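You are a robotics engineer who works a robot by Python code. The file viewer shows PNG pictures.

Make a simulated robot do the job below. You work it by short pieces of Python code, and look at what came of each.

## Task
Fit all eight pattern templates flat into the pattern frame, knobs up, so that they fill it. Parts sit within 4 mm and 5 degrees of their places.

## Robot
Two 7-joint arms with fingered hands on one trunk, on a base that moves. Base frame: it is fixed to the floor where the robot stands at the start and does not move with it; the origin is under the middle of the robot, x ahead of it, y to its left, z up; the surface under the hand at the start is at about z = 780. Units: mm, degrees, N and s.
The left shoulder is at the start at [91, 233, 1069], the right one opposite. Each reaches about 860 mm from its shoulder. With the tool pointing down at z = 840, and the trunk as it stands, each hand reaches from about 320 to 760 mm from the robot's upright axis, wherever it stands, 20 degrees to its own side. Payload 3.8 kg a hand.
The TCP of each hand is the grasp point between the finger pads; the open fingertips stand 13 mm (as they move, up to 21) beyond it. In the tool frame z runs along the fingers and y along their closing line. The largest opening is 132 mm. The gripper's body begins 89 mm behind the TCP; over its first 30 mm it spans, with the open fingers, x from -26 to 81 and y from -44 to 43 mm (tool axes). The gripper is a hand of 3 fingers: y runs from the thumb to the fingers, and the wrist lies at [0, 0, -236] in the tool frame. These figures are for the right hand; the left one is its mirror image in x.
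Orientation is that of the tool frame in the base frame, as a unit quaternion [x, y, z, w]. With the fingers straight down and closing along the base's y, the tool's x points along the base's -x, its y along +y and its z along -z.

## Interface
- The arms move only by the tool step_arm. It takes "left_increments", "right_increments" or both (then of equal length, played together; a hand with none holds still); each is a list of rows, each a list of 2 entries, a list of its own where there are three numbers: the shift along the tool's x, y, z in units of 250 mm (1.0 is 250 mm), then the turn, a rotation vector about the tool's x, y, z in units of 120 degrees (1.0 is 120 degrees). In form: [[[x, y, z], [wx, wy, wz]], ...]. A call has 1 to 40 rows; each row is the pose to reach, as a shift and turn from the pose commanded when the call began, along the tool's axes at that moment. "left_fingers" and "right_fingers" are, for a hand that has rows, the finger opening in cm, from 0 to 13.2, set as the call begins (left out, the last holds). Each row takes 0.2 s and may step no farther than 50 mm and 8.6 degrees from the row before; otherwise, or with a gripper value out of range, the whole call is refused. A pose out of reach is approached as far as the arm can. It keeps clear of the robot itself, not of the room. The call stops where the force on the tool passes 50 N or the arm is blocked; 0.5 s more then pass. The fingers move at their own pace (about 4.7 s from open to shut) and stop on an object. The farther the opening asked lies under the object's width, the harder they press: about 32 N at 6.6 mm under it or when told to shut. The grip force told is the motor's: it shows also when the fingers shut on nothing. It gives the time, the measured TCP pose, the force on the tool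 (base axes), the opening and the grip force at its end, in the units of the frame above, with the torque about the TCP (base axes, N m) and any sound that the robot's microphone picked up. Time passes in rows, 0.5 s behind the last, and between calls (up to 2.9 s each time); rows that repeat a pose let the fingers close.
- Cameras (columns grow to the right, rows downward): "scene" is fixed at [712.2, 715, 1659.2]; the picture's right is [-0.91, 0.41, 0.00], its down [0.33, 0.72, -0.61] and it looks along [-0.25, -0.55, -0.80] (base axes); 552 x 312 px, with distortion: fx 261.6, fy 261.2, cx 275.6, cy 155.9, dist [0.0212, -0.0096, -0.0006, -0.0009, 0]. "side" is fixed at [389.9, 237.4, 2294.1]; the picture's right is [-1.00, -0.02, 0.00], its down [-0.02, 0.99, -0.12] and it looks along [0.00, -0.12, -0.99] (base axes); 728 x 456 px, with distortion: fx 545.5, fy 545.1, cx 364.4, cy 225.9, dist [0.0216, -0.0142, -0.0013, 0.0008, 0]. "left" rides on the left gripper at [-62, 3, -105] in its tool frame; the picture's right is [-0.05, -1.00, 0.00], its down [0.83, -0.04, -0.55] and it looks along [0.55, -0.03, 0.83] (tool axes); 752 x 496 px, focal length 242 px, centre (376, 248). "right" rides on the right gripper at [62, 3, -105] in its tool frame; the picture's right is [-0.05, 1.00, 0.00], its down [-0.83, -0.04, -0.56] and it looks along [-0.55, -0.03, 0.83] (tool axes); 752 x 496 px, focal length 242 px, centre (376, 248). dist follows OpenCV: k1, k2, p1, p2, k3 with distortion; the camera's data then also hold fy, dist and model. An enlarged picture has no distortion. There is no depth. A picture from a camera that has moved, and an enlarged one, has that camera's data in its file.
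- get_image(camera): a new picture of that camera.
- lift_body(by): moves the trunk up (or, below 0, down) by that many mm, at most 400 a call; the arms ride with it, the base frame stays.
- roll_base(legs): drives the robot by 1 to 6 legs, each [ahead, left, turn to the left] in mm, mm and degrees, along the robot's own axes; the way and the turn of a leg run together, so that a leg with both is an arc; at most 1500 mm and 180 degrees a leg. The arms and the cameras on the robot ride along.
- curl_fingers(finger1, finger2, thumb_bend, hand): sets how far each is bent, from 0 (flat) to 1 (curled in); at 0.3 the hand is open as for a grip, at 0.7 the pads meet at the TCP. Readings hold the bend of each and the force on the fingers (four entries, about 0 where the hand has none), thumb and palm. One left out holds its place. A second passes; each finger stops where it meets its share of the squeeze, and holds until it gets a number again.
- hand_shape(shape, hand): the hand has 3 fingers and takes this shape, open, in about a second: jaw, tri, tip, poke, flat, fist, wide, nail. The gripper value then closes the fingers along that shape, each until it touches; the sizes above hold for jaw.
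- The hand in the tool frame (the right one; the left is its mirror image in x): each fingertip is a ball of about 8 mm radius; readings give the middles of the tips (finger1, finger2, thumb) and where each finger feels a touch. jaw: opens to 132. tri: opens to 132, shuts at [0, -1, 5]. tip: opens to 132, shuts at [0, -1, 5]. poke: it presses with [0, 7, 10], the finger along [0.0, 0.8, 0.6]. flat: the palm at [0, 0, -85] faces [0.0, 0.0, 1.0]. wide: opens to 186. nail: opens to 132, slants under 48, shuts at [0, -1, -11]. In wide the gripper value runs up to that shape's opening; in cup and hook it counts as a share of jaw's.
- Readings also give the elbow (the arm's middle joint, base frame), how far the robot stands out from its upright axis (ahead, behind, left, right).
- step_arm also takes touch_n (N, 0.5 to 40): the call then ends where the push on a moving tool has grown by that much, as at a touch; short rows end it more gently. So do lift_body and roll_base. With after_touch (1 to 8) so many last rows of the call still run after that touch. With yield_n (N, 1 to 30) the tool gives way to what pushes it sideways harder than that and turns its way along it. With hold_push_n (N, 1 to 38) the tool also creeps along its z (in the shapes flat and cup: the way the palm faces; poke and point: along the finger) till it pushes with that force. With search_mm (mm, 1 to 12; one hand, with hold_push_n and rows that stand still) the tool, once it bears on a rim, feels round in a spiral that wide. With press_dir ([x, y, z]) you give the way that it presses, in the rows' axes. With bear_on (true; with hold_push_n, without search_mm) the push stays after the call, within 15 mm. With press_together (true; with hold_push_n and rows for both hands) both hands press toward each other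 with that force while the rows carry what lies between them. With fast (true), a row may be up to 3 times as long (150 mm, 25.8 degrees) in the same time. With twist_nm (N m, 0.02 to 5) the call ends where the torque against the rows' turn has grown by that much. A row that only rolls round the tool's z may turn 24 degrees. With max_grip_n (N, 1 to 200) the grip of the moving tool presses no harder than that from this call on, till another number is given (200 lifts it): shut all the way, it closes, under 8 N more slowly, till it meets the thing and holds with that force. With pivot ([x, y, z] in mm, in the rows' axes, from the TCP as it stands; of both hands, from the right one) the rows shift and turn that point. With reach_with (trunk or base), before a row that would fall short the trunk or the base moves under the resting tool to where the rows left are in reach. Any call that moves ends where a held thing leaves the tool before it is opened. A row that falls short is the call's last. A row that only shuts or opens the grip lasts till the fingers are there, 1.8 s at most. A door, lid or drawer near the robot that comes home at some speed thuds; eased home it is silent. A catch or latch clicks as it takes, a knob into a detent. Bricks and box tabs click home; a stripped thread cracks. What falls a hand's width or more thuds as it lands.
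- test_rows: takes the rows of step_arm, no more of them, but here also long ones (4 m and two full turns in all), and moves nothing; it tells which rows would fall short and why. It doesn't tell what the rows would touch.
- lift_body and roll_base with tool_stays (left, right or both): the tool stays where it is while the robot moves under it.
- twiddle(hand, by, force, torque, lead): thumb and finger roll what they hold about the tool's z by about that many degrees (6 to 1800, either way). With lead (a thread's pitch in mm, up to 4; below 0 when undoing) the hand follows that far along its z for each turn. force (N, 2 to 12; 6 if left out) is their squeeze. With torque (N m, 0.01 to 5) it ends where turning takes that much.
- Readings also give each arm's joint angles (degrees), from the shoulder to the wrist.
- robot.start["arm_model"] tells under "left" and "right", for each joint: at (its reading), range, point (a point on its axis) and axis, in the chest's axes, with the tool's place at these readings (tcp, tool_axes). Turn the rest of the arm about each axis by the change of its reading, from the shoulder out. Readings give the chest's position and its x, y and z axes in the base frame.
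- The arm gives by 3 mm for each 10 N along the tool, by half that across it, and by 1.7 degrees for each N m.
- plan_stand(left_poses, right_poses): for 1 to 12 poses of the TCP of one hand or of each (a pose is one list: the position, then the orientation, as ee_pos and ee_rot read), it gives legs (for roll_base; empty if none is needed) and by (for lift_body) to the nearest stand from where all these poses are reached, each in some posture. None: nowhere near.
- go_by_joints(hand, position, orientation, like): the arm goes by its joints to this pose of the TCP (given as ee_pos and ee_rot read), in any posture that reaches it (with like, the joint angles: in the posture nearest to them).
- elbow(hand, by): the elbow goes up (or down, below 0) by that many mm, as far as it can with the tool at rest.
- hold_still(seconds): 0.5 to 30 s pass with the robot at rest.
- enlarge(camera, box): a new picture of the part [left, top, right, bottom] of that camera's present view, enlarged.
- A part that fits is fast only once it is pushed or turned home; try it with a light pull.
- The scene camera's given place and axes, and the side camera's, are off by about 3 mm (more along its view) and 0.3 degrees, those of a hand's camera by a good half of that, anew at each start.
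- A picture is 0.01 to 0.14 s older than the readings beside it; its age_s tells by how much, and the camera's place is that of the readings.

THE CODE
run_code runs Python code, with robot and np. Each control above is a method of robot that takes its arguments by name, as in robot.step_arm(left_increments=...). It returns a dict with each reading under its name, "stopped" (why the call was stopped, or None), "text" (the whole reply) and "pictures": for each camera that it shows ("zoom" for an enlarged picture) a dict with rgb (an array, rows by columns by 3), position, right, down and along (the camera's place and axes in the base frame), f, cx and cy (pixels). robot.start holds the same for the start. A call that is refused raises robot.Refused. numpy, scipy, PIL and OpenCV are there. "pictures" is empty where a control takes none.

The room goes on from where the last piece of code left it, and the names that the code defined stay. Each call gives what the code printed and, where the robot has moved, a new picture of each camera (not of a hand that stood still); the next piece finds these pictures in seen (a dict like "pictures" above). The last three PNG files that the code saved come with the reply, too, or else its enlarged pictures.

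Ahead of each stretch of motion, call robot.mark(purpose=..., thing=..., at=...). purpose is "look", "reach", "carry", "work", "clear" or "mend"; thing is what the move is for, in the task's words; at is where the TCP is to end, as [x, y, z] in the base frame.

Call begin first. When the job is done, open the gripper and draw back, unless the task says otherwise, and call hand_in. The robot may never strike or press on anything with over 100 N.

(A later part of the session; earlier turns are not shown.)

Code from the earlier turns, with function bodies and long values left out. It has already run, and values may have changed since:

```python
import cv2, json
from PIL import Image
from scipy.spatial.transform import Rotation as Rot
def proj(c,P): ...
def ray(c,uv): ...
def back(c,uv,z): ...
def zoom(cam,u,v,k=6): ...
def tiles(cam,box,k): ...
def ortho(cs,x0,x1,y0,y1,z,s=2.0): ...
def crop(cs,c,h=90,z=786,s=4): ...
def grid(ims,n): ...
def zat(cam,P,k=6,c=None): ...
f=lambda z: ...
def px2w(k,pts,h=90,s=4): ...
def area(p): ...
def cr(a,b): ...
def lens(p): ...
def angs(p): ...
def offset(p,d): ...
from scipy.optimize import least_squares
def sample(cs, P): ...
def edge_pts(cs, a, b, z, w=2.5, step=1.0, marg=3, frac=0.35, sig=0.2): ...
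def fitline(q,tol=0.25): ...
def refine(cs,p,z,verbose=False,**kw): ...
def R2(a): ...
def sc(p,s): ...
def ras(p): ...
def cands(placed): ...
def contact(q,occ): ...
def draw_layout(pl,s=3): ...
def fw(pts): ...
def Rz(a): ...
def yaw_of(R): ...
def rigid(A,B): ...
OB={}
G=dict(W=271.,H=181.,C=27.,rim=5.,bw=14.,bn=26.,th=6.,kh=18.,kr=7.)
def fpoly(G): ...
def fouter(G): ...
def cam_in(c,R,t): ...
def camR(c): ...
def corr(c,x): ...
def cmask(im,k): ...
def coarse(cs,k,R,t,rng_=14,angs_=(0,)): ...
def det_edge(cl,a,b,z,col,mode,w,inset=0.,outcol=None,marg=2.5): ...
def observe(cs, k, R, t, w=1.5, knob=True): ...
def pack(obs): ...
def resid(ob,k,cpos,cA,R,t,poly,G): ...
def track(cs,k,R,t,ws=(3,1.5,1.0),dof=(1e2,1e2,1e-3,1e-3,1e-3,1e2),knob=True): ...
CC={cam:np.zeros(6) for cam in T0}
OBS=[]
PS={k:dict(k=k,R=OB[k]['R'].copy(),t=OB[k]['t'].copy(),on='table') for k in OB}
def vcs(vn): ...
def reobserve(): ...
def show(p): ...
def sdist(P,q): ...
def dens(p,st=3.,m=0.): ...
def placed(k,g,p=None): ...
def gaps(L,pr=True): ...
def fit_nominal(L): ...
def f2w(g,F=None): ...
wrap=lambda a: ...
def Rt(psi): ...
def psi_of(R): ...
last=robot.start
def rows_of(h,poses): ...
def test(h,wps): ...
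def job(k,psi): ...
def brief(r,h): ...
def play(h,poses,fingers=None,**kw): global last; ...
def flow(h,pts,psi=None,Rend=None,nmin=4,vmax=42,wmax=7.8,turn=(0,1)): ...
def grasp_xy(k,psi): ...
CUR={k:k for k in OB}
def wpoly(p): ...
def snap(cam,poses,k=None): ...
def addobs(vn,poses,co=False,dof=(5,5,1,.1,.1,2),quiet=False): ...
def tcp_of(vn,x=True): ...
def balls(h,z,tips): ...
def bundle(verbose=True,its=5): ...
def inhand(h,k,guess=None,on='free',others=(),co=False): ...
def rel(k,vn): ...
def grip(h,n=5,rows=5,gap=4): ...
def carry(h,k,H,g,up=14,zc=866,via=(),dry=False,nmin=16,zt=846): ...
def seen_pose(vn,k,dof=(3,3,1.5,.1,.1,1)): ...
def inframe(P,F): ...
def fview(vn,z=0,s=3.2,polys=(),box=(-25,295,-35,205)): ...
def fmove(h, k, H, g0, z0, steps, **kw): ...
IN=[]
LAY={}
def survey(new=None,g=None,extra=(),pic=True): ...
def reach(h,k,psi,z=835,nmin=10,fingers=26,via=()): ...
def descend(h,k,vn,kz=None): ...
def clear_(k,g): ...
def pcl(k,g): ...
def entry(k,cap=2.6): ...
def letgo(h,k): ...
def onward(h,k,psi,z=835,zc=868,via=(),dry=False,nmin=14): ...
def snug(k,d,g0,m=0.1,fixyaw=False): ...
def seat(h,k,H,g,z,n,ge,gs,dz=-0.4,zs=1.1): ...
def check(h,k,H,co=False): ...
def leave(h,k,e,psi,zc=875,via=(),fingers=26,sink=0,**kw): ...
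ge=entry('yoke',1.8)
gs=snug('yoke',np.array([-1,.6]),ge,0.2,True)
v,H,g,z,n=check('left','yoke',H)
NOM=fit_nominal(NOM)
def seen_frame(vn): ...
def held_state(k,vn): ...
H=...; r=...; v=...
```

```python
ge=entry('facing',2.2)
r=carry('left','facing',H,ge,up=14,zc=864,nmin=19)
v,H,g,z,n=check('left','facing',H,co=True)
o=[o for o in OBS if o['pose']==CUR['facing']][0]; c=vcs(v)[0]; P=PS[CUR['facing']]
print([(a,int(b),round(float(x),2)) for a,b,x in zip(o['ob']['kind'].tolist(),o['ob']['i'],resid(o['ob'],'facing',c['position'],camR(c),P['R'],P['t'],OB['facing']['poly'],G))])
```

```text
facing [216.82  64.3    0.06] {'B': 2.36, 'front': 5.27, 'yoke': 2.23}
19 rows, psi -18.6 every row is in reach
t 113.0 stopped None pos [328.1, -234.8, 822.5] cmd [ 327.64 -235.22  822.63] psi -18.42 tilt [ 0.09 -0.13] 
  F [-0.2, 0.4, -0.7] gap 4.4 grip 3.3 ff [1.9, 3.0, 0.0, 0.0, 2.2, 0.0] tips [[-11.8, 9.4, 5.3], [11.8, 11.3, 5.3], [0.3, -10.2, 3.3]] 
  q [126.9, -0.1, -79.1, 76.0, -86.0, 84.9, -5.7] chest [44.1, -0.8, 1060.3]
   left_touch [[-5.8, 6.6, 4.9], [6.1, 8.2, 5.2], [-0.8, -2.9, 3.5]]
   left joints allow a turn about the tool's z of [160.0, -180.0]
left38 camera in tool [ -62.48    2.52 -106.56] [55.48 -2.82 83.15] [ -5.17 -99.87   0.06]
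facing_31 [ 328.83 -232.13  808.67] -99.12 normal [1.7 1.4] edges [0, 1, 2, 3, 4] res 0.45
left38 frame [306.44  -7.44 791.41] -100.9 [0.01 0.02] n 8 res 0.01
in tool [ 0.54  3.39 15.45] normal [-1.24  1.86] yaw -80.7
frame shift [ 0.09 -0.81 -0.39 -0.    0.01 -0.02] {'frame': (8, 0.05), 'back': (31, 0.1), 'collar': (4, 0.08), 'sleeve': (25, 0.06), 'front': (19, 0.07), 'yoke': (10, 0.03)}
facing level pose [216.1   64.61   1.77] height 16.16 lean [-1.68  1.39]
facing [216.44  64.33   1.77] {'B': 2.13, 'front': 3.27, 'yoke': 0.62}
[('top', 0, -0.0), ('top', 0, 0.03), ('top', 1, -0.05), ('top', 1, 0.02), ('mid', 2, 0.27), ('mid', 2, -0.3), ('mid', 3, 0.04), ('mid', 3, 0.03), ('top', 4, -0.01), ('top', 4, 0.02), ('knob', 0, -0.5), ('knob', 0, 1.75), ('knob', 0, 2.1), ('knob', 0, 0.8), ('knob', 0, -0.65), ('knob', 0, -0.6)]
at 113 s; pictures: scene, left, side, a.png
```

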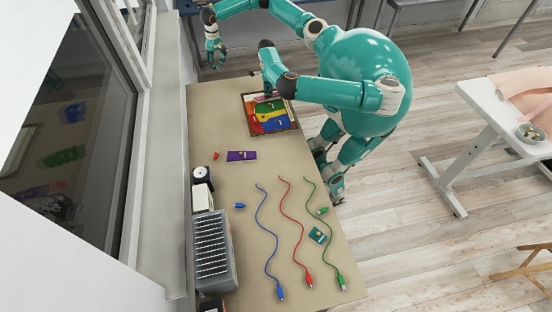

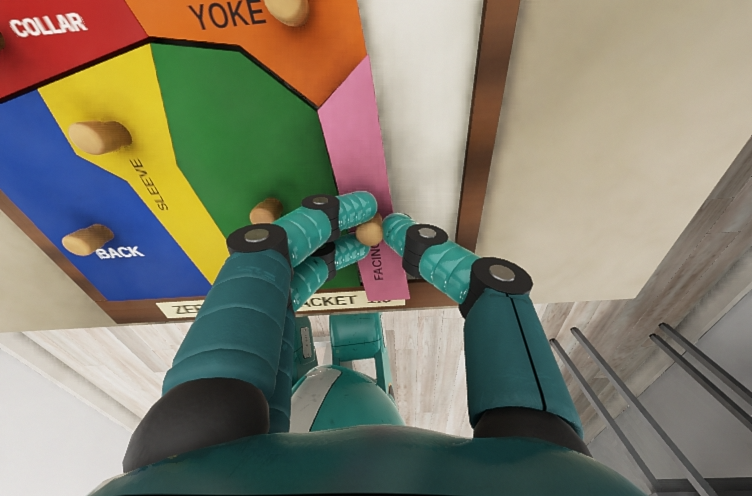

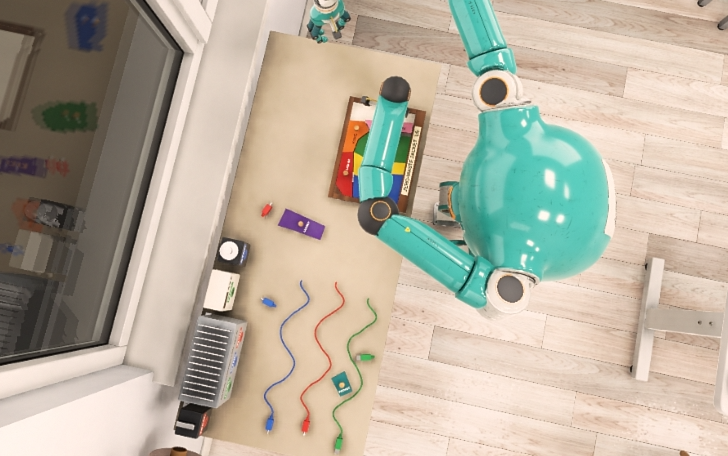

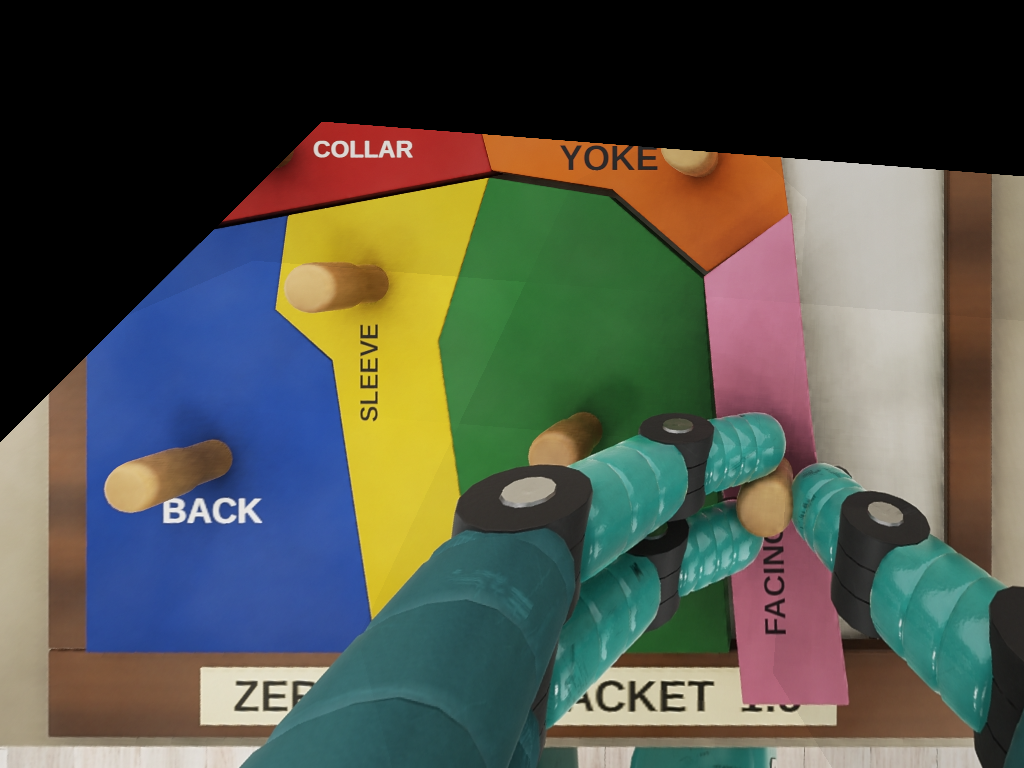

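```python
gs=NOM['facing']+[-2.6,-0.4,0]; pcl('facing',gs)
r=seat('left','facing',H,g,z,n,ge+[-.6,-.2,0],gs,zs=1.4)
v,H,g,z,n=check('left','facing',H)
```

```text
facing [212.22  62.7    0.06] {'B': 0.76, 'front': 0.57, 'yoke': 0.93}
t 115.8 stopped None pos [328.2, -231.4, 807.0] cmd [ 326.4  -231.03  806.07] psi -20.15 tilt [ 0.09 -0.13] 
  F [0.4, 0.4, 2.7] gap 4.5 grip 3.3 ff [2.2, 3.0, 0.0, 0.1, 2.5, 0.0] tips [[-11.8, 9.4, 5.3], [11.8, 11.3, 5.3], [0.3, -10.2, 3.3]] 
  q [125.4, 0.2, -80.6, 77.2, -87.3, 83.6, -6.9] chest [43.9, -0.8, 1060.3]
   left_touch [[-4.9, 6.2, 5.4], [7.5, 7.9, 5.6], [0.2, -2.4, 4.2]]
   left joints allow a turn about the tool's z of [160.0, -180.0]
left39 camera in tool [ -61.71    4.48 -107.06] [55.31 -2.66 83.27] [ -5.06 -99.88   0.18]
facing_32 [ 329.61 -226.32  793.61] -100.97 normal [-0.15  0.1 ] edges [0, 1, 2, 3, 4] res 0.22
left39 frame [307.44  -6.21 792.64] -100.88 [-0.03 -0.02] n 8 res 0.04
in tool [ 0.29  3.7  15.38] normal [-0.02  0.11] yaw -80.77
frame shift [ 0.86  0.39  0.8   0.05 -0.09  0.02] {'frame': (8, 0.05), 'back': (24, 0.09), 'collar': (2, 0.08), 'sleeve': (18, 0.06), 'front': (12, 0.07), 'yoke': (8, 0.05)}
facing level pose [211.92  63.33  -0.12] height 0.09 lean [-0.12 -0.1 ]
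facing [211.95  63.35  -0.12] {'B': 1.35, 'front': 0.15, 'yoke': 0.39}
at 116 s; pictures: scene, left, side, a.png
```

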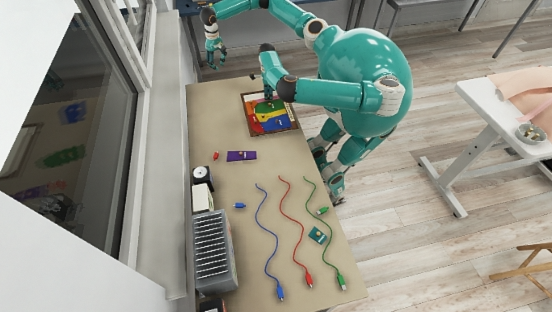

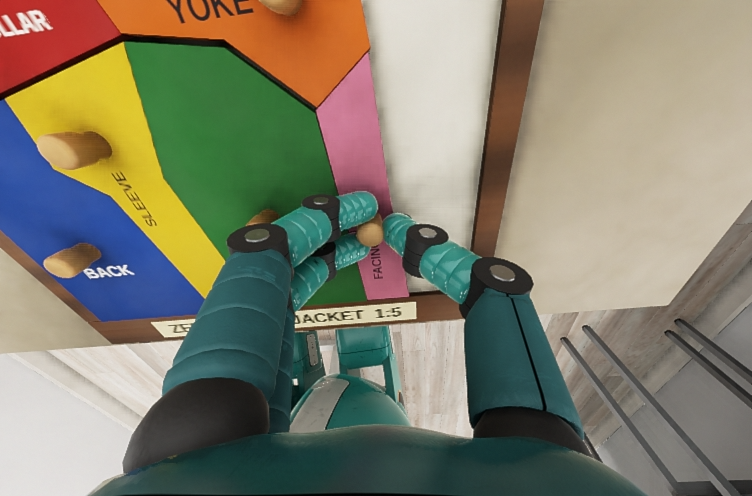

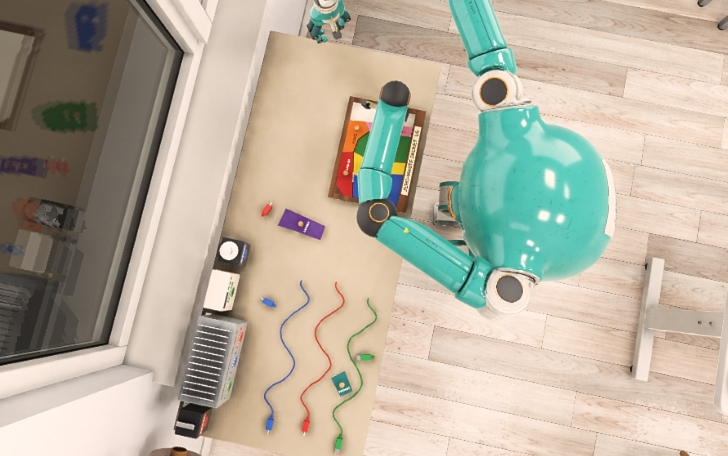

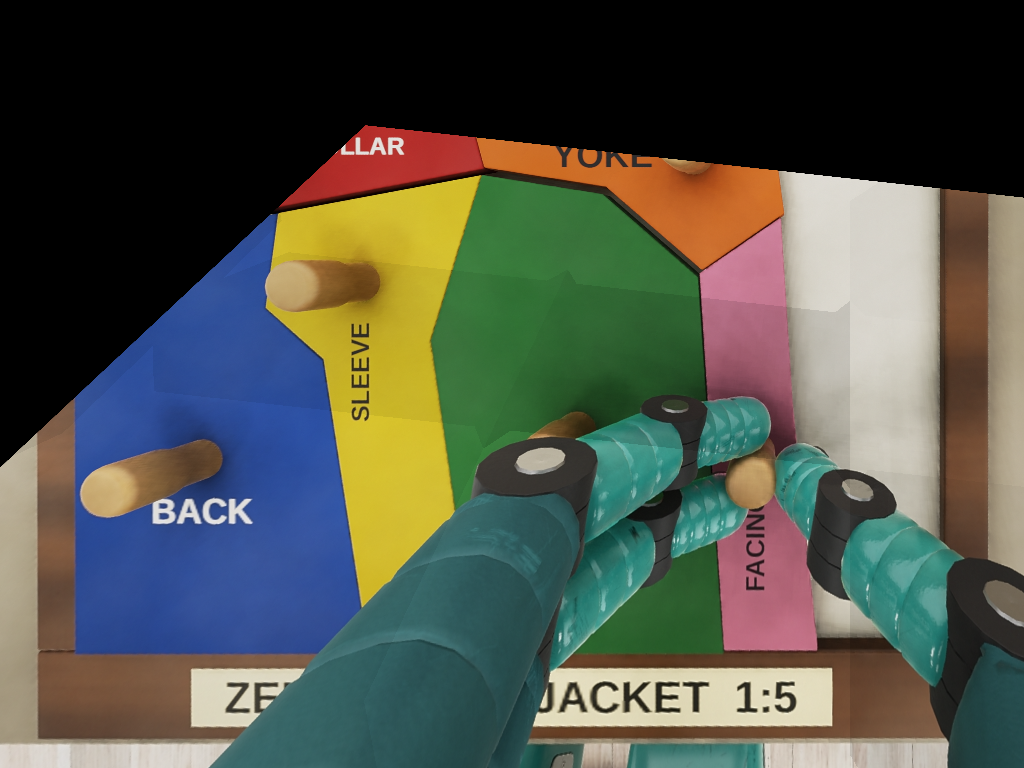

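```python
letgo('left','facing'); r=onward('left','gusset',-22)
survey('facing',g)
v=snap('left',['gusset']); addobs(v,['gusset'])
```

```text
t 116.9 stopped None pos [327.4, -231.1, 806.8] cmd [ 326.4  -231.03  806.07] psi -20.15 tilt [ 0.09 -0.13] 
  F [-0.1, -0.2, 0.0] gap 25.1 grip 0.1 ff [0.0, 0.0, 0.0, 0.0, 0.1, 0.0] tips [[-12.2, 19.9, 4.6], [11.7, 21.3, 4.5], [-0.8, -21.0, 4.3]] 
  q [125.3, 0.1, -80.6, 77.2, -87.3, 83.5, -6.9] chest [44.1, -0.8, 1060.2]
   left_mean force [0.15, 0.0, 0.84]
   right_mean force [-0.05, -0.03, -0.15]
   left joints allow a turn about the tool's z of [160.0, -180.0]
14 rows every row is in reach
t 120.0 stopped None pos [572.8, 47.6, 835.9] cmd [571.41  46.75 835.  ] psi -21.68 tilt [-0.16 -0.2 ] 
  F [-0.5, -1.1, 0.0] gap 25.7 grip 0.0 ff [0.0, 0.0, 0.0, 0.1, 0.0, 0.1] tips [[-12.2, 19.9, 4.6], [11.7, 21.3, 4.5], [-0.8, -21.0, 4.3]] 
  q [114.8, 41.8, -76.9, 78.7, -86.9, 88.1, -49.7] chest [44.1, -0.8, 1060.2]
   left joints allow a turn about the tool's z of [120.0, -220.0]
frame [306.33  -6.58 791.81] -100.82 was [306.43  -6.63 791.81]
back [40.47 61.27  0.08] off nominal [-0.61 -0.55 -0.06] edges [0, 1, 2, 3, 4, 5] res 0.12
collar [ 60.01 158.28  -0.09] off nominal [-0.23  0.38 -0.05] edges [0, 1, 2, 3, 4] res 0.19
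sleeve [ 89.44 116.28  -0.35] off nominal [-1.34 -0.63 -0.11] edges [0, 1, 2, 3, 4, 5, 6] res 0.32
front [156.29  69.98  -0.02] off nominal [-2.26 -0.78 -0.04] edges [0, 1, 2, 3, 4, 5] res 0.16
yoke [192.7  155.39  -0.22] off nominal [-1.39  0.57 -0.2 ] edges [0, 1, 2, 3, 4, 5] res 0.15
facing [212.53  63.01  -0.14] off nominal [-2.29 -0.09 -0.19] edges [0, 1, 2, 3, 4] res 0.25
back-L 0.42, back-B 0.44, back-collar 1.64, back-sleeve 0.05, collar-L 0.72, collar-T 0.66, collar-C 0.48, collar-sleeve 1.61, collar-front 1.60, collar-yoke -0.11, sleeve-B 0.35, sleeve-yoke 2.79, front-B 0.28, front-sleeve 0.01, front-yoke 2.45, yoke-T 0.29, facing-B 1.01, facing-front 0.75, facing-yoke 1.06
left40 camera in tool [ -61.89    4.07 -104.79] [55.51 -2.65 83.14] [ -4.93 -99.87   0.09]
left40 gusset [572.26  48.57 786.28] -113.54 [-0.04  0.01] n 22 res 0.15
at 120 s; pictures: scene, left, side, a.png
```

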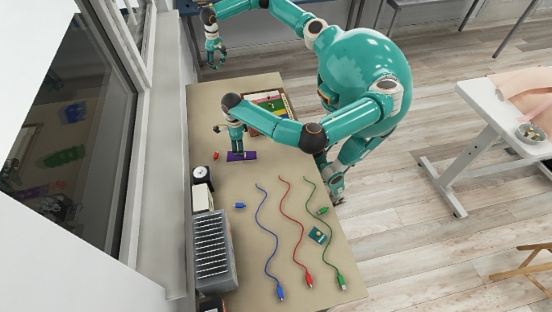

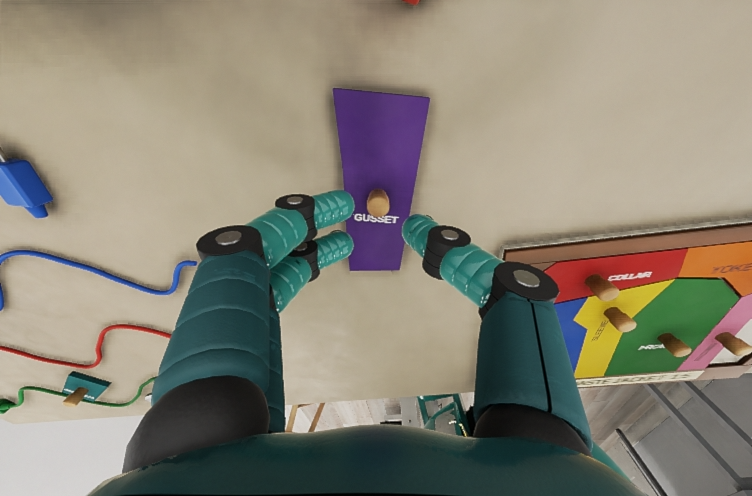

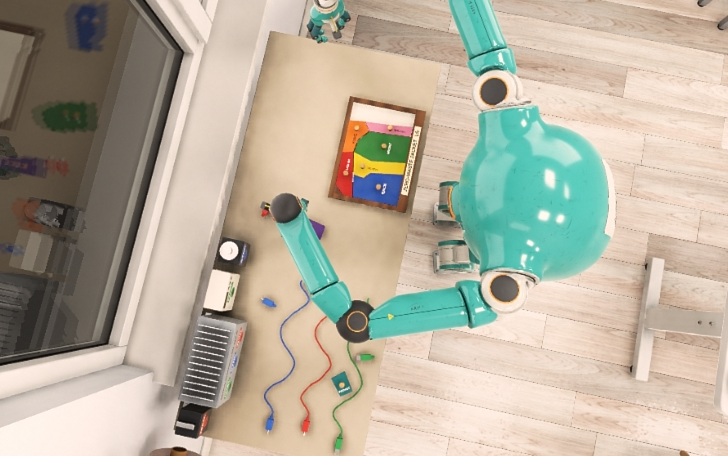

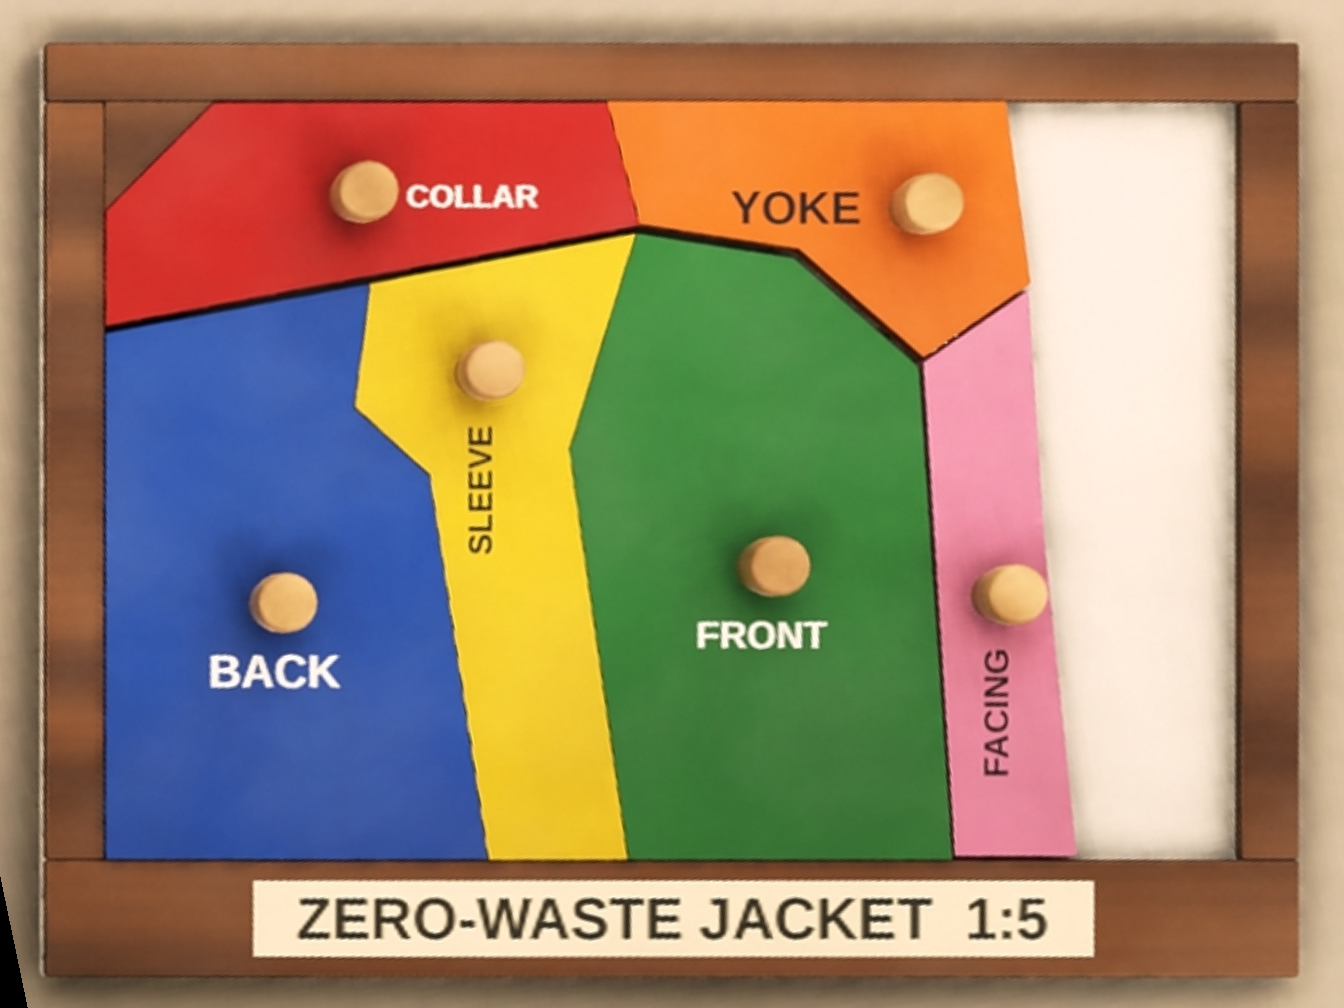

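```python
def holds(h): ff=last[h+'_finger forces']; return min(ff[0],ff[1],ff[4])>0.8 and last[h+'_finger_gap']>3
r=descend('left','gusset',v)
if r['stopped'] is None:
    r=grip('left',n=6.5,rows=4,gap=3.6)
    v=inhand('left','gusset',on='table',co=True); H=rel('gusset',v); H0=H
    if holds('left'):
        ge=entry('gusset',1.6)
        r=carry('left','gusset',H,ge,up=13,zc=864,nmin=18)
        v,H,g,z,n=check('left','gusset',H,co=True)
```

```text
step [ -1.49  -2.17 -33.27]
t 121.9 stopped None pos [570.5, 44.2, 801.1] cmd [569.91  44.58 801.73] psi -21.68 tilt [-0.02 -0.11] 
  F [0.4, 0.2, 0.0] gap 25.7 grip 0.0 ff [0.0, 0.0, 0.0, 0.1, 0.0, 0.0] tips [[-12.2, 19.9, 4.6], [11.7, 21.3, 4.5], [-0.8, -21.0, 4.3]] 
  q [112.0, 40.6, -78.1, 78.9, -89.3, 85.2, -49.0] chest [44.0, -0.8, 1060.2]
   left joints allow a turn about the tool's z of [120.0, -220.0]
t 124.0 stopped None pos [570.6, 44.3, 801.2] cmd [569.91  44.58 801.73] psi -21.68 tilt [-0.02 -0.11] 
  F [-0.4, -0.4, 0.0] gap 5.9 grip 6.1 ff [1.9, 2.2, 0.0, 0.0, 3.3, 0.1] tips [[-11.6, 9.5, 4.8], [12.6, 11.9, 5.1], [0.1, -9.3, 3.6]] 
  q [112.0, 40.6, -78.1, 79.0, -89.3, 85.1, -49.0] chest [44.1, -0.8, 1060.2]
   left_mean force [0.21, 0.12, 0.02]
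   left_touch [[-5.3, 6.2, 4.9], [6.1, 8.6, 5.4], [1.3, -3.7, 4.0]]
   right_mean force [0.02, -0.08, 0.23]
   left joints allow a turn about the tool's z of [120.0, -220.0]
left41 camera in tool [ -61.31    3.49 -104.58] [55.47 -2.65 83.15] [ -4.95 -99.88   0.11]
gusset_33 [571.17  48.8  786.  ] -113.2 normal [-0.1   0.13] edges [0, 1, 2, 3, 5] res 0.22
in tool [ 0.34  3.86 14.83] normal [0.17 0.08] yaw -91.41
gusset [246.27 120.65  -0.02] {'R': 1.5, 'T': 1.51, 'yoke': 1.61, 'facing': 2.57}
18 rows, psi -9.7 every row is in reach
t 128.1 stopped None pos [378.2, -276.0, 821.6] cmd [ 378.17 -275.09  820.72] psi -9.76 tilt [-0.01 -0.11] 
  F [-0.9, -0.4, 0.5] gap 4.5 grip 2.1 ff [2.4, 2.4, 0.0, 0.0, 1.8, 0.1] tips [[-11.6, 9.5, 4.8], [12.6, 11.9, 5.1], [0.1, -9.3, 3.6]] 
  q [128.0, -9.0, -78.3, 51.6, -85.5, 86.0, -12.6] chest [43.2, -1.3, 1061.3]
   left_touch [[-5.9, 7.4, 5.2], [5.8, 9.1, 5.1], [0.5, -2.5, 3.8]]
   left joints allow a turn about the tool's z of [160.0, -180.0]
left42 camera in tool [ -63.32    5.19 -105.6 ] [55.52 -2.86 83.12] [ -5.08 -99.87  -0.05]
gusset_34 [ 380.41 -270.26  807.17] -103.75 normal [-0.4   1.32] edges [0, 1, 2, 3, 5] res 0.35
left42 frame [307.48  -6.41 791.48] -100.87 [0.01 0.01] n 12 res 0.03
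in tool [-0.06  4.07 15.11] normal [0.69 1.14] yaw -93.95
frame shift [ 1.01  0.23 -0.34  0.    0.02  0.06] {'frame': (12, 0.06), 'back': (24, 0.1), 'collar': (6, 0.06), 'sleeve': (10, 0.07), 'front': (12, 0.05), 'yoke': (28, 0.12), 'facing': (21, 0.16)}
gusset level pose [245.26 121.01  -2.94] height 14.67 lean [-1.21 -0.66]
gusset [245.5  121.14  -2.94] {'R': -0.72, 'T': -0.29, 'yoke': 2.05, 'facing': -1.19}
at 128 s; pictures: scene, left, side, a.png
```

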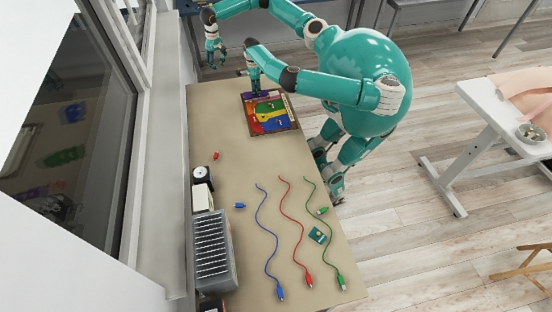

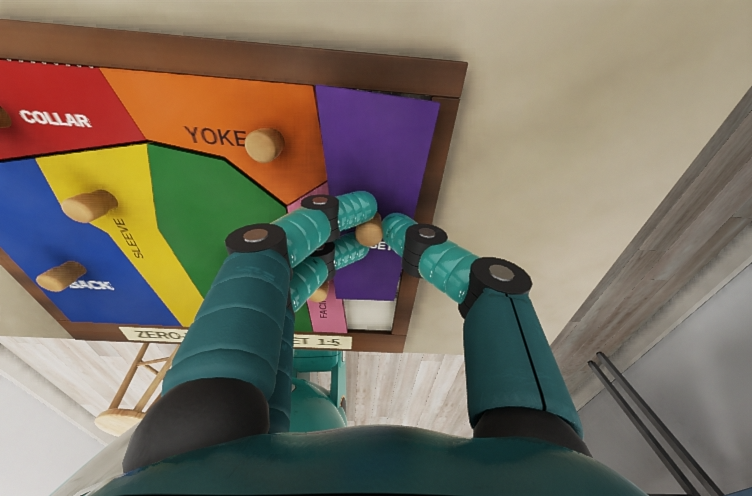

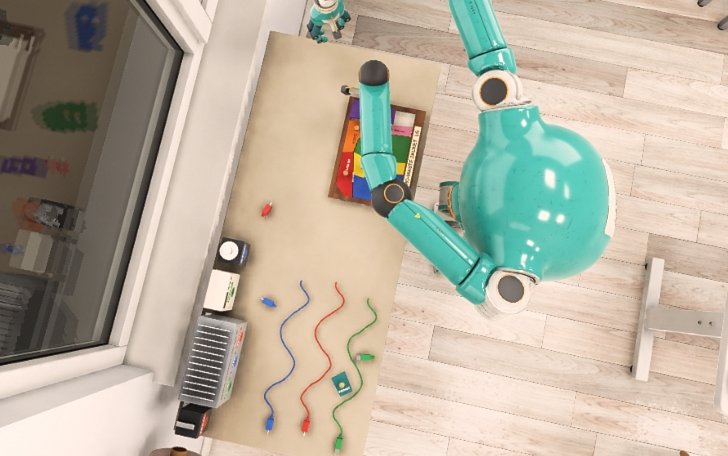

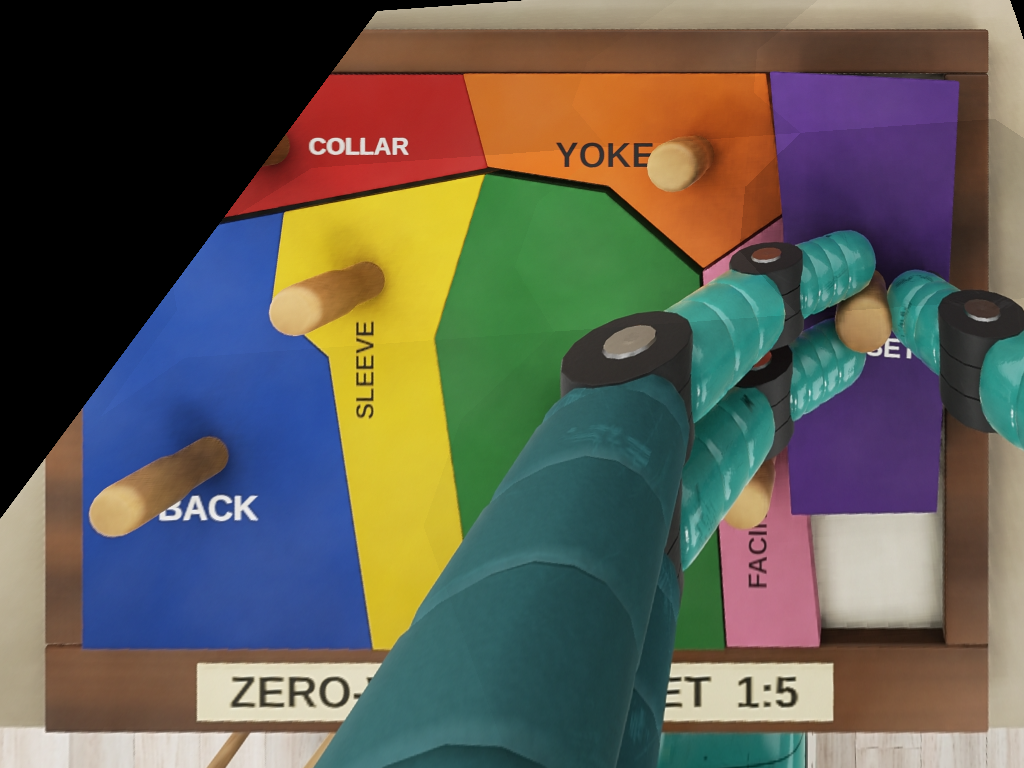

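```python
def edge_res(k,v):
    o=[o for o in OBS if o['pose']==CUR[k]][0]; c=vcs(v)[0]; P=PS[CUR[k]]; r=resid(o['ob'],k,c['position'],camR(c),P['R'],P['t'],OB[k]['poly'],G)[o['ob']['kind']!='knob']; print('edge residuals',r); return np.abs(r).max()
if edge_res('gusset',v)<0.6:
    gs=np.array([246.9,122.3,-0.02]); pcl('gusset',gs)
    r=seat('left','gusset',H,g,z,n,ge+[0,-.4,0],gs,zs=1.3)
    v,H,g,z,n=check('left','gusset',H)
```

```text
edge residuals [-0.01  0.01 -0.01  0.   -0.03  0.04 -0.01  0.02 -0.01 -0.01]
gusset [246.9  122.3   -0.02] {'R': 0.87, 'T': -0.14, 'yoke': 2.45, 'facing': 3.31}
t 130.9 stopped None pos [379.9, -277.2, 807.3] cmd [ 379.33 -276.98  805.65] psi -6.54 tilt [0. 0.] 
  F [-0.6, 0.4, 3.3] gap 4.4 grip 2.8 ff [2.5, 3.5, 0.1, 0.1, 2.6, 0.0] tips [[-11.6, 9.5, 4.8], [12.6, 11.9, 5.1], [0.1, -9.3, 3.6]] 
  q [126.8, -10.3, -79.3, 49.7, -86.2, 84.9, -10.3] chest [43.0, -1.1, 1061.3]
   left_touch [[-6.5, 5.8, 4.8], [6.0, 8.9, 5.0], [1.1, -3.0, 3.6]]
   left joints allow a turn about the tool's z of [160.0, -180.0]
left43 camera in tool [ -61.47    2.92 -105.6 ] [55.45 -3.06 83.16] [ -5.08 -99.87  -0.29]
gusset_35 [ 379.44 -273.28  793.16] -100.84 normal [-0.08 -0.16] edges [0, 1, 2, 3, 5] res 0.25
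left43 frame [306.3   -7.2  791.82] -100.86 [0.01 0.05] n 10 res 0.02
in tool [ 0.3   4.41 14.78] normal [ 0.09 -0.27] yaw -94.27
frame shift [-0.2  -0.6  -0.04 -0.03  0.02  0.08] {'frame': (10, 0.13), 'back': (14, 0.1), 'collar': (6, 0.06), 'sleeve': (8, 0.05), 'front': (19, 0.11), 'yoke': (28, 0.1), 'facing': (19, 0.08)}
gusset level pose [247.69 121.71  -0.05] height 0.18 lean [ 0.21 -0.06]
gusset [247.65 121.72  -0.05] {'R': 0.09, 'T': 0.45, 'yoke': 3.15, 'facing': 4.02}
at 131 s; pictures: scene, left, side, a.png
```

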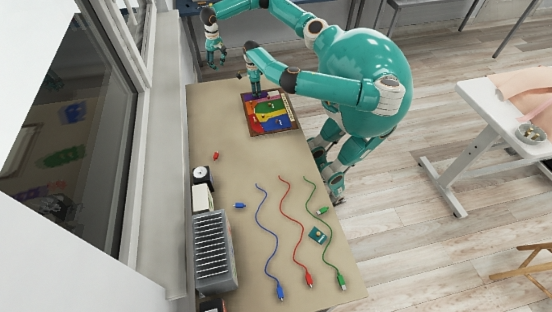

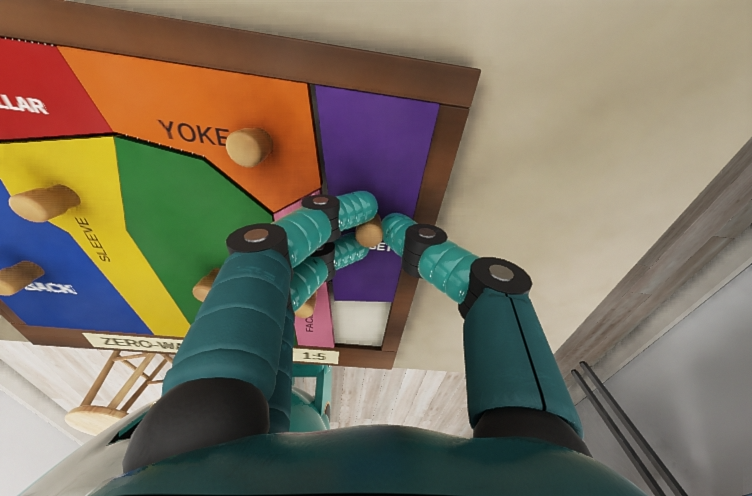

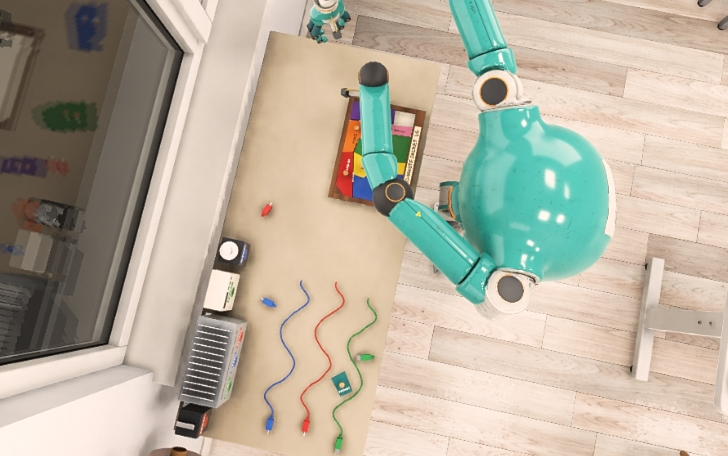

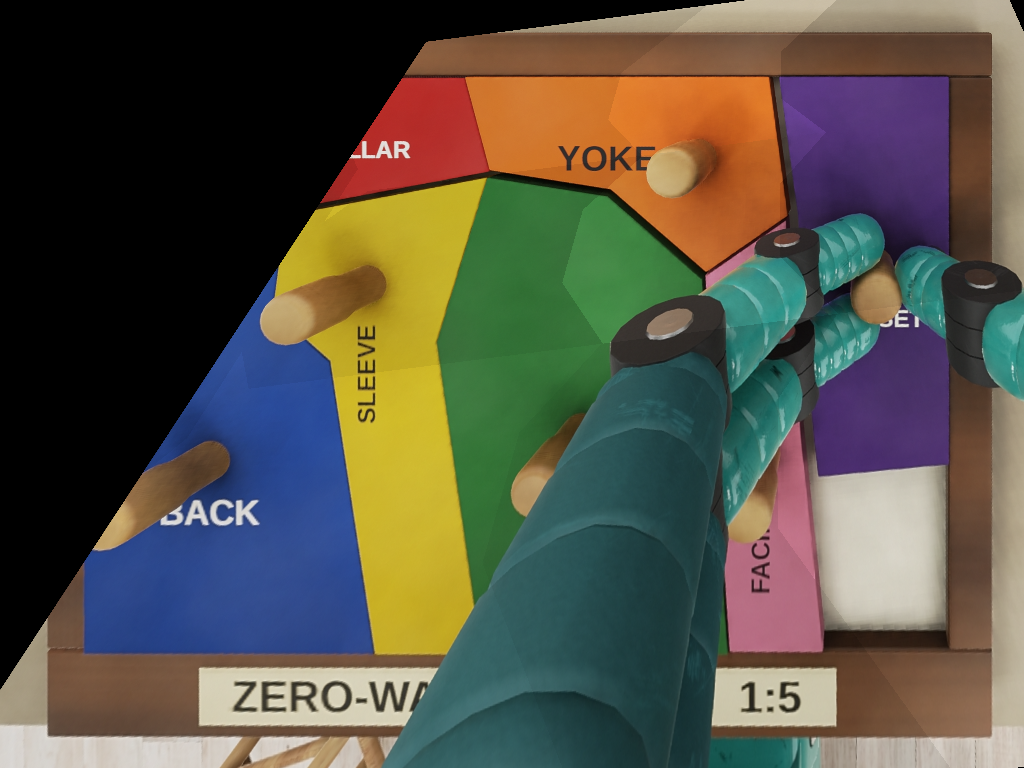

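```python
letgo('left','gusset'); r=onward('left','pocket',-52)
survey('gusset',g)
v=snap('left',['pocket']); addobs(v,['pocket'])
```

```text
t 132.4 stopped None pos [381.1, -278.1, 805.7] cmd [ 379.33 -276.98  805.65] psi -6.54 tilt [0. 0.] 
  F [-0.1, -0.2, 1.5] gap 29.6 grip 0.1 ff [0.7, 2.0, 0.0, 0.0, 0.0, 0.0] tips [[-12.2, 25.3, 4.8], [12.0, 20.6, 4.6], [-0.4, -22.3, 3.8]] 
  q [126.8, -10.3, -79.4, 49.7, -86.2, 84.9, -10.4] chest [43.1, -1.2, 1061.3]
   left_mean force [-0.26, 0.16, 1.66]
   left_touch [[-12.8, 25.3, 14.2], [12.2, 20.1, 14.0], None]
   right_mean force [-0.15, -0.12, -0.15]
   left joints allow a turn about the tool's z of [160.0, -180.0]
25 rows every row is in reach
t 137.8 stopped None pos [448.3, 479.2, 834.7] cmd [447.8  478.81 835.  ] psi -51.59 tilt [ 0.   -0.26] 
  F [0.7, -1.0, 0.9] gap 25.0 grip 0.1 ff [0.1, 0.1, 0.0, 0.0, 0.1, 0.0] tips [[-11.7, 20.1, 6.4], [11.7, 20.1, 5.5], [-0.4, -22.3, 3.8]] 
  q [89.8, 107.0, -72.2, 102.7, -77.2, 75.7, -123.7] chest [43.7, -0.4, 1061.6]
   left joints allow a turn about the tool's z of [40.0, -290.0]
frame [306.34  -6.57 791.81] -100.82 was [306.43  -6.63 791.81]
back [40.45 61.27  0.07] off nominal [-0.63 -0.55 -0.07] edges [0, 1, 2, 3, 4, 5] res 0.11
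collar [ 59.93 158.26  -0.07] off nominal [-0.31  0.36 -0.04] edges [0, 1, 2, 3, 4] res 0.18
sleeve [ 89.43 116.26  -0.34] off nominal [-1.35 -0.64 -0.1 ] edges [0, 1, 2, 3, 4, 5, 6] res 0.32
front [156.29  69.97  -0.01] off nominal [-2.26 -0.8  -0.04] edges [0, 1, 2, 3, 4, 5] res 0.16
yoke [192.72 155.38  -0.21] off nominal [-1.37  0.56 -0.18] edges [0, 1, 2, 3, 4, 5] res 0.15
facing [212.55  63.01  -0.14] off nominal [-2.28 -0.09 -0.2 ] edges [0, 1, 2, 3, 4] res 0.21
gusset [247.53 121.42  -0.05] off nominal [ 0.87  0.37 -0.03] edges [0, 1, 2, 3, 4, 5] res 0.09
back-L 0.39, back-B 0.43, back-collar 1.64, back-sleeve 0.07, collar-L 0.65, collar-T 0.69, collar-C 0.44, collar-sleeve 1.62, collar-front 1.62, collar-yoke -0.02, sleeve-B 0.34, sleeve-yoke 2.79, front-B 0.27, front-sleeve 0.02, front-yoke 2.47, yoke-T 0.31, facing-B 1.00, facing-front 0.75, facing-yoke 1.06, facing-gusset 3.87, gusset-R 0.20, gusset-T 0.76, gusset-yoke 2.98
left44 camera in tool [ -61.78    2.46 -107.59] [55.56 -2.54 83.11] [ -4.85 -99.88   0.2 ]
left44 pocket [449.15 479.67 787.9 ] -156.88 [0. 0.] n 22 res 0.1
at 138 s; pictures: scene, left, side, a.png
```

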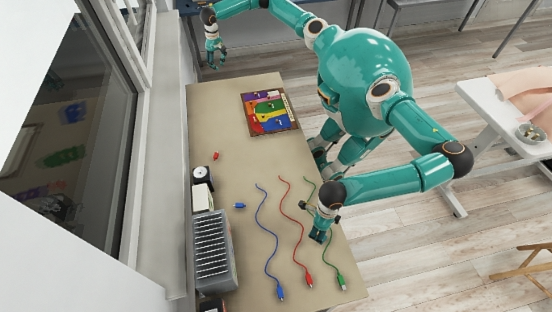

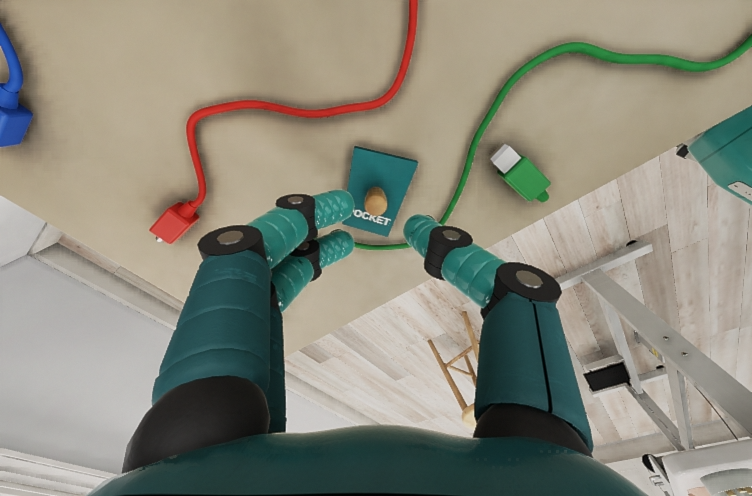

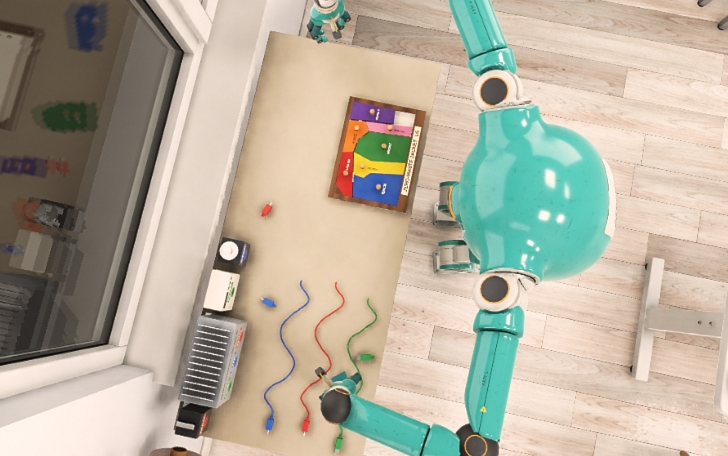

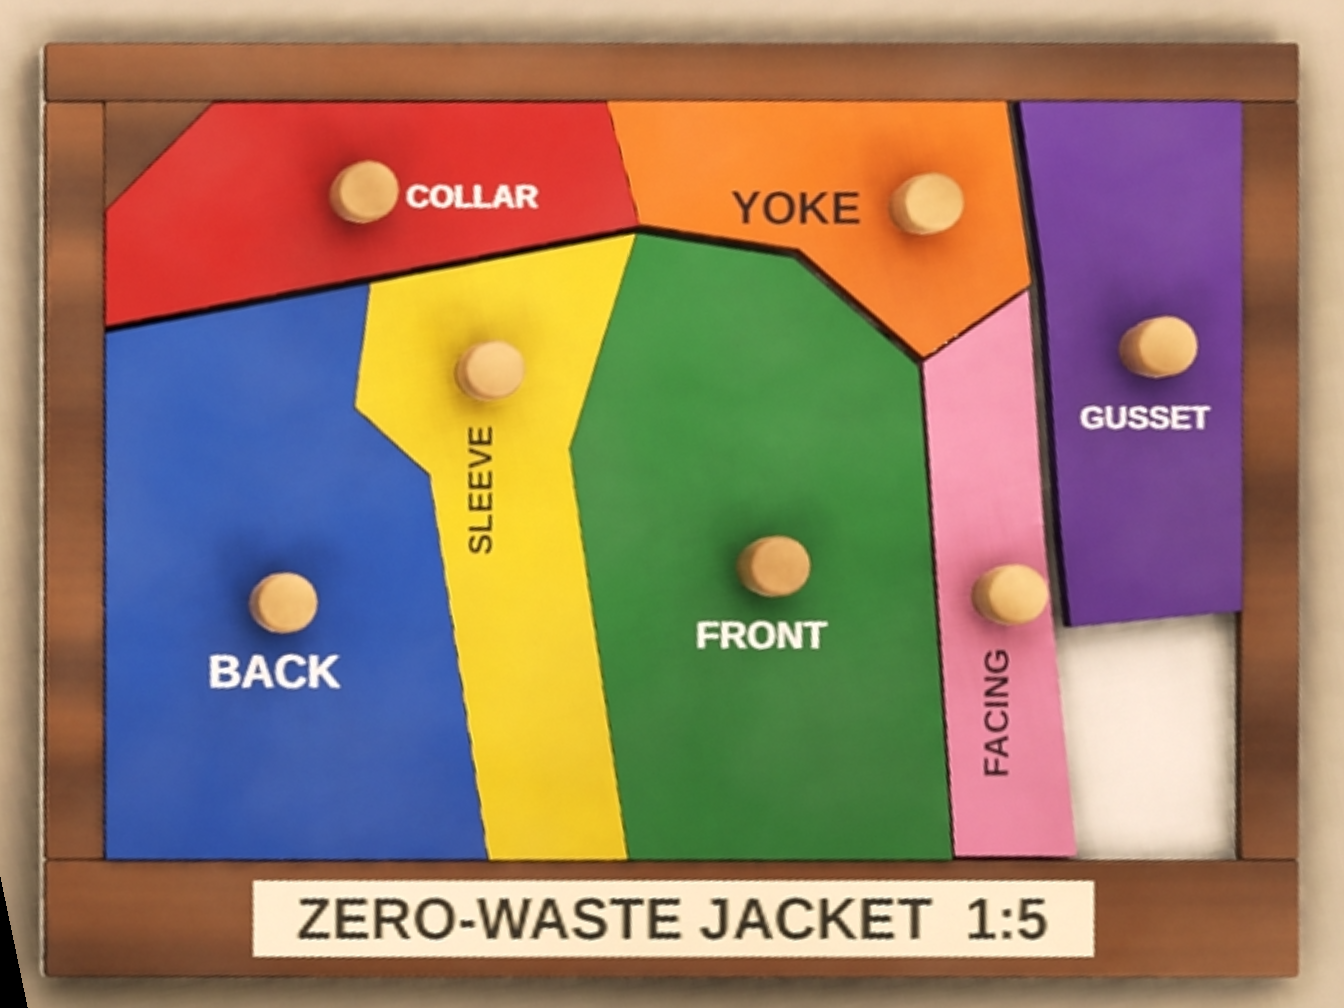

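```python
bundle(False); NOM=fit_nominal(NOM); survey(pic=False)
KY=2.0
r=descend('left','pocket',v,17.0)
if r['stopped'] is None:
    r=grip('left',n=6.5,rows=4,gap=3.6)
    v=inhand('left','pocket',on='table'); H=rel('pocket',v); H0=H
    if holds('left') and edge_res('pocket',v)<0.7:
        ge=entry('pocket',1.6); ge[0]=NOM['pocket'][0]-0.9; pcl('pocket',ge)
        r=carry('left','pocket',H,ge,up=11,zc=864,via=[[400,0,868]],nmin=24)
        v,H,g,z,n=check('left','pocket',H); edge_res('pocket',v)
def overlay(k,h='left',kz=3):
    c=corr(zoom(h,375,225,kz),CC[h]); P=PS[CUR[k]]; q=OB[k]['poly']; im=c['rgb'].copy()
    c0=vcs(v)[0]; c.update({a:c0[a] for a in('position','right','down','along')})
    cv2.polylines(im,[np.round((proj(c,np.c_[q,np.zeros(len(q))]@P['R'].T+P['t'])-.5)*16).astype(np.int32)],True,(255,255,0),1,cv2.LINE_AA,4); Image.fromarray(im).save('b.png')
overlay('pocket')
```

```text
gap [0.91 1.11] rms 0.04705270746053147
frame [306.35  -6.75 791.73] -100.79 was [306.46  -6.8  791.73]
back [40.45 61.25  0.07] off nominal [-0.61 -0.56 -0.07] edges [0, 1, 2, 3, 4, 5] res 0.12
collar [ 60.   158.23  -0.09] off nominal [-0.24  0.36 -0.05] edges [0, 1, 2, 3, 4] res 0.2
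sleeve [ 89.42 116.23  -0.35] off nominal [-1.35 -0.65 -0.1 ] edges [0, 1, 2, 3, 4, 5, 6] res 0.32
front [156.26  69.95  -0.02] off nominal [-2.29 -0.81 -0.03] edges [0, 1, 2, 3, 4, 5] res 0.16
yoke [192.69 155.35  -0.21] off nominal [-1.38  0.53 -0.19] edges [0, 1, 2, 3, 4, 5] res 0.15
facing [212.48  63.    -0.18] off nominal [-2.3 -0.1 -0.2] edges [0, 1, 2, 3, 4] res 0.24
gusset [247.57 121.24  -0.06] off nominal [ 0.85  0.34 -0.01] edges [0, 1, 2, 3, 4, 5] res 0.14
back-L 0.42, back-B 0.42, back-collar 1.65, back-sleeve 0.06, collar-L 0.72, collar-T 0.67, collar-C 0.49, collar-sleeve 1.62, collar-front 1.61, collar-yoke -0.07, sleeve-B 0.33, sleeve-yoke 2.78, front-B 0.25, front-sleeve 0.01, front-yoke 2.47, yoke-T 0.33, facing-B 0.91, facing-front 0.74, facing-yoke 1.03, facing-gusset 3.83, gusset-R 0.24, gusset-T 0.85, gusset-yoke 2.99
step [ -0.39  -0.69 -32.68]
t 139.8 stopped None pos [447.3, 478.1, 801.1] cmd [447.42 478.12 802.32] psi -51.59 tilt [ 0.   -0.26] 
  F [-0.2, 0.5, -0.7] gap 25.0 grip 0.1 ff [0.0, 0.0, 0.1, 0.0, 0.0, 0.0] tips [[-11.7, 20.1, 6.4], [11.7, 20.1, 5.5], [-0.4, -22.3, 3.8]] 
  q [86.5, 105.3, -73.8, 102.7, -79.1, 70.9, -123.0] chest [43.8, -0.4, 1061.6]
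   left joints allow a turn about the tool's z of [40.0, -290.0]
t 141.5 stopped None pos [447.3, 478.1, 801.2] cmd [447.42 478.12 802.32] psi -51.59 tilt [ 0.   -0.26] 
  F [0.0, 0.1, 0.8] gap 7.1 grip 6.5 ff [2.5, 2.8, 0.0, 0.0, 3.7, 0.1] tips [[-12.5, 9.3, 3.9], [11.6, 7.6, 5.3], [0.1, -12.1, 3.6]] 
  q [86.5, 105.3, -73.8, 102.7, -79.1, 70.9, -123.0] chest [43.8, -0.4, 1061.6]
   left_mean force [0.05, -0.18, 0.18]
   left_touch [[-6.3, 5.0, 4.7], [6.3, 5.3, 5.9], [0.6, -4.9, 4.2]]
   right_mean force [0.06, 0.17, -0.01]
   left joints allow a turn about the tool's z of [40.0, -290.0]
left45 camera in tool [ -61.53    4.57 -105.6 ] [55.53 -2.78 83.12] [ -5.02 -99.87   0.02]
pocket_36 [449.47 480.01 787.11] -154.72 normal [0.03 0.  ] edges [0, 1, 2, 3] res 0.47
in tool [-0.45  1.44 14.76] normal [-0.13 -0.07] yaw -103.05
edge residuals [-0.   -0.01 -0.09  0.12 -0.08  0.1   0.2  -0.75 -0.04  0.1 ]
at 142 s; pictures: scene, left, side, b.png
```

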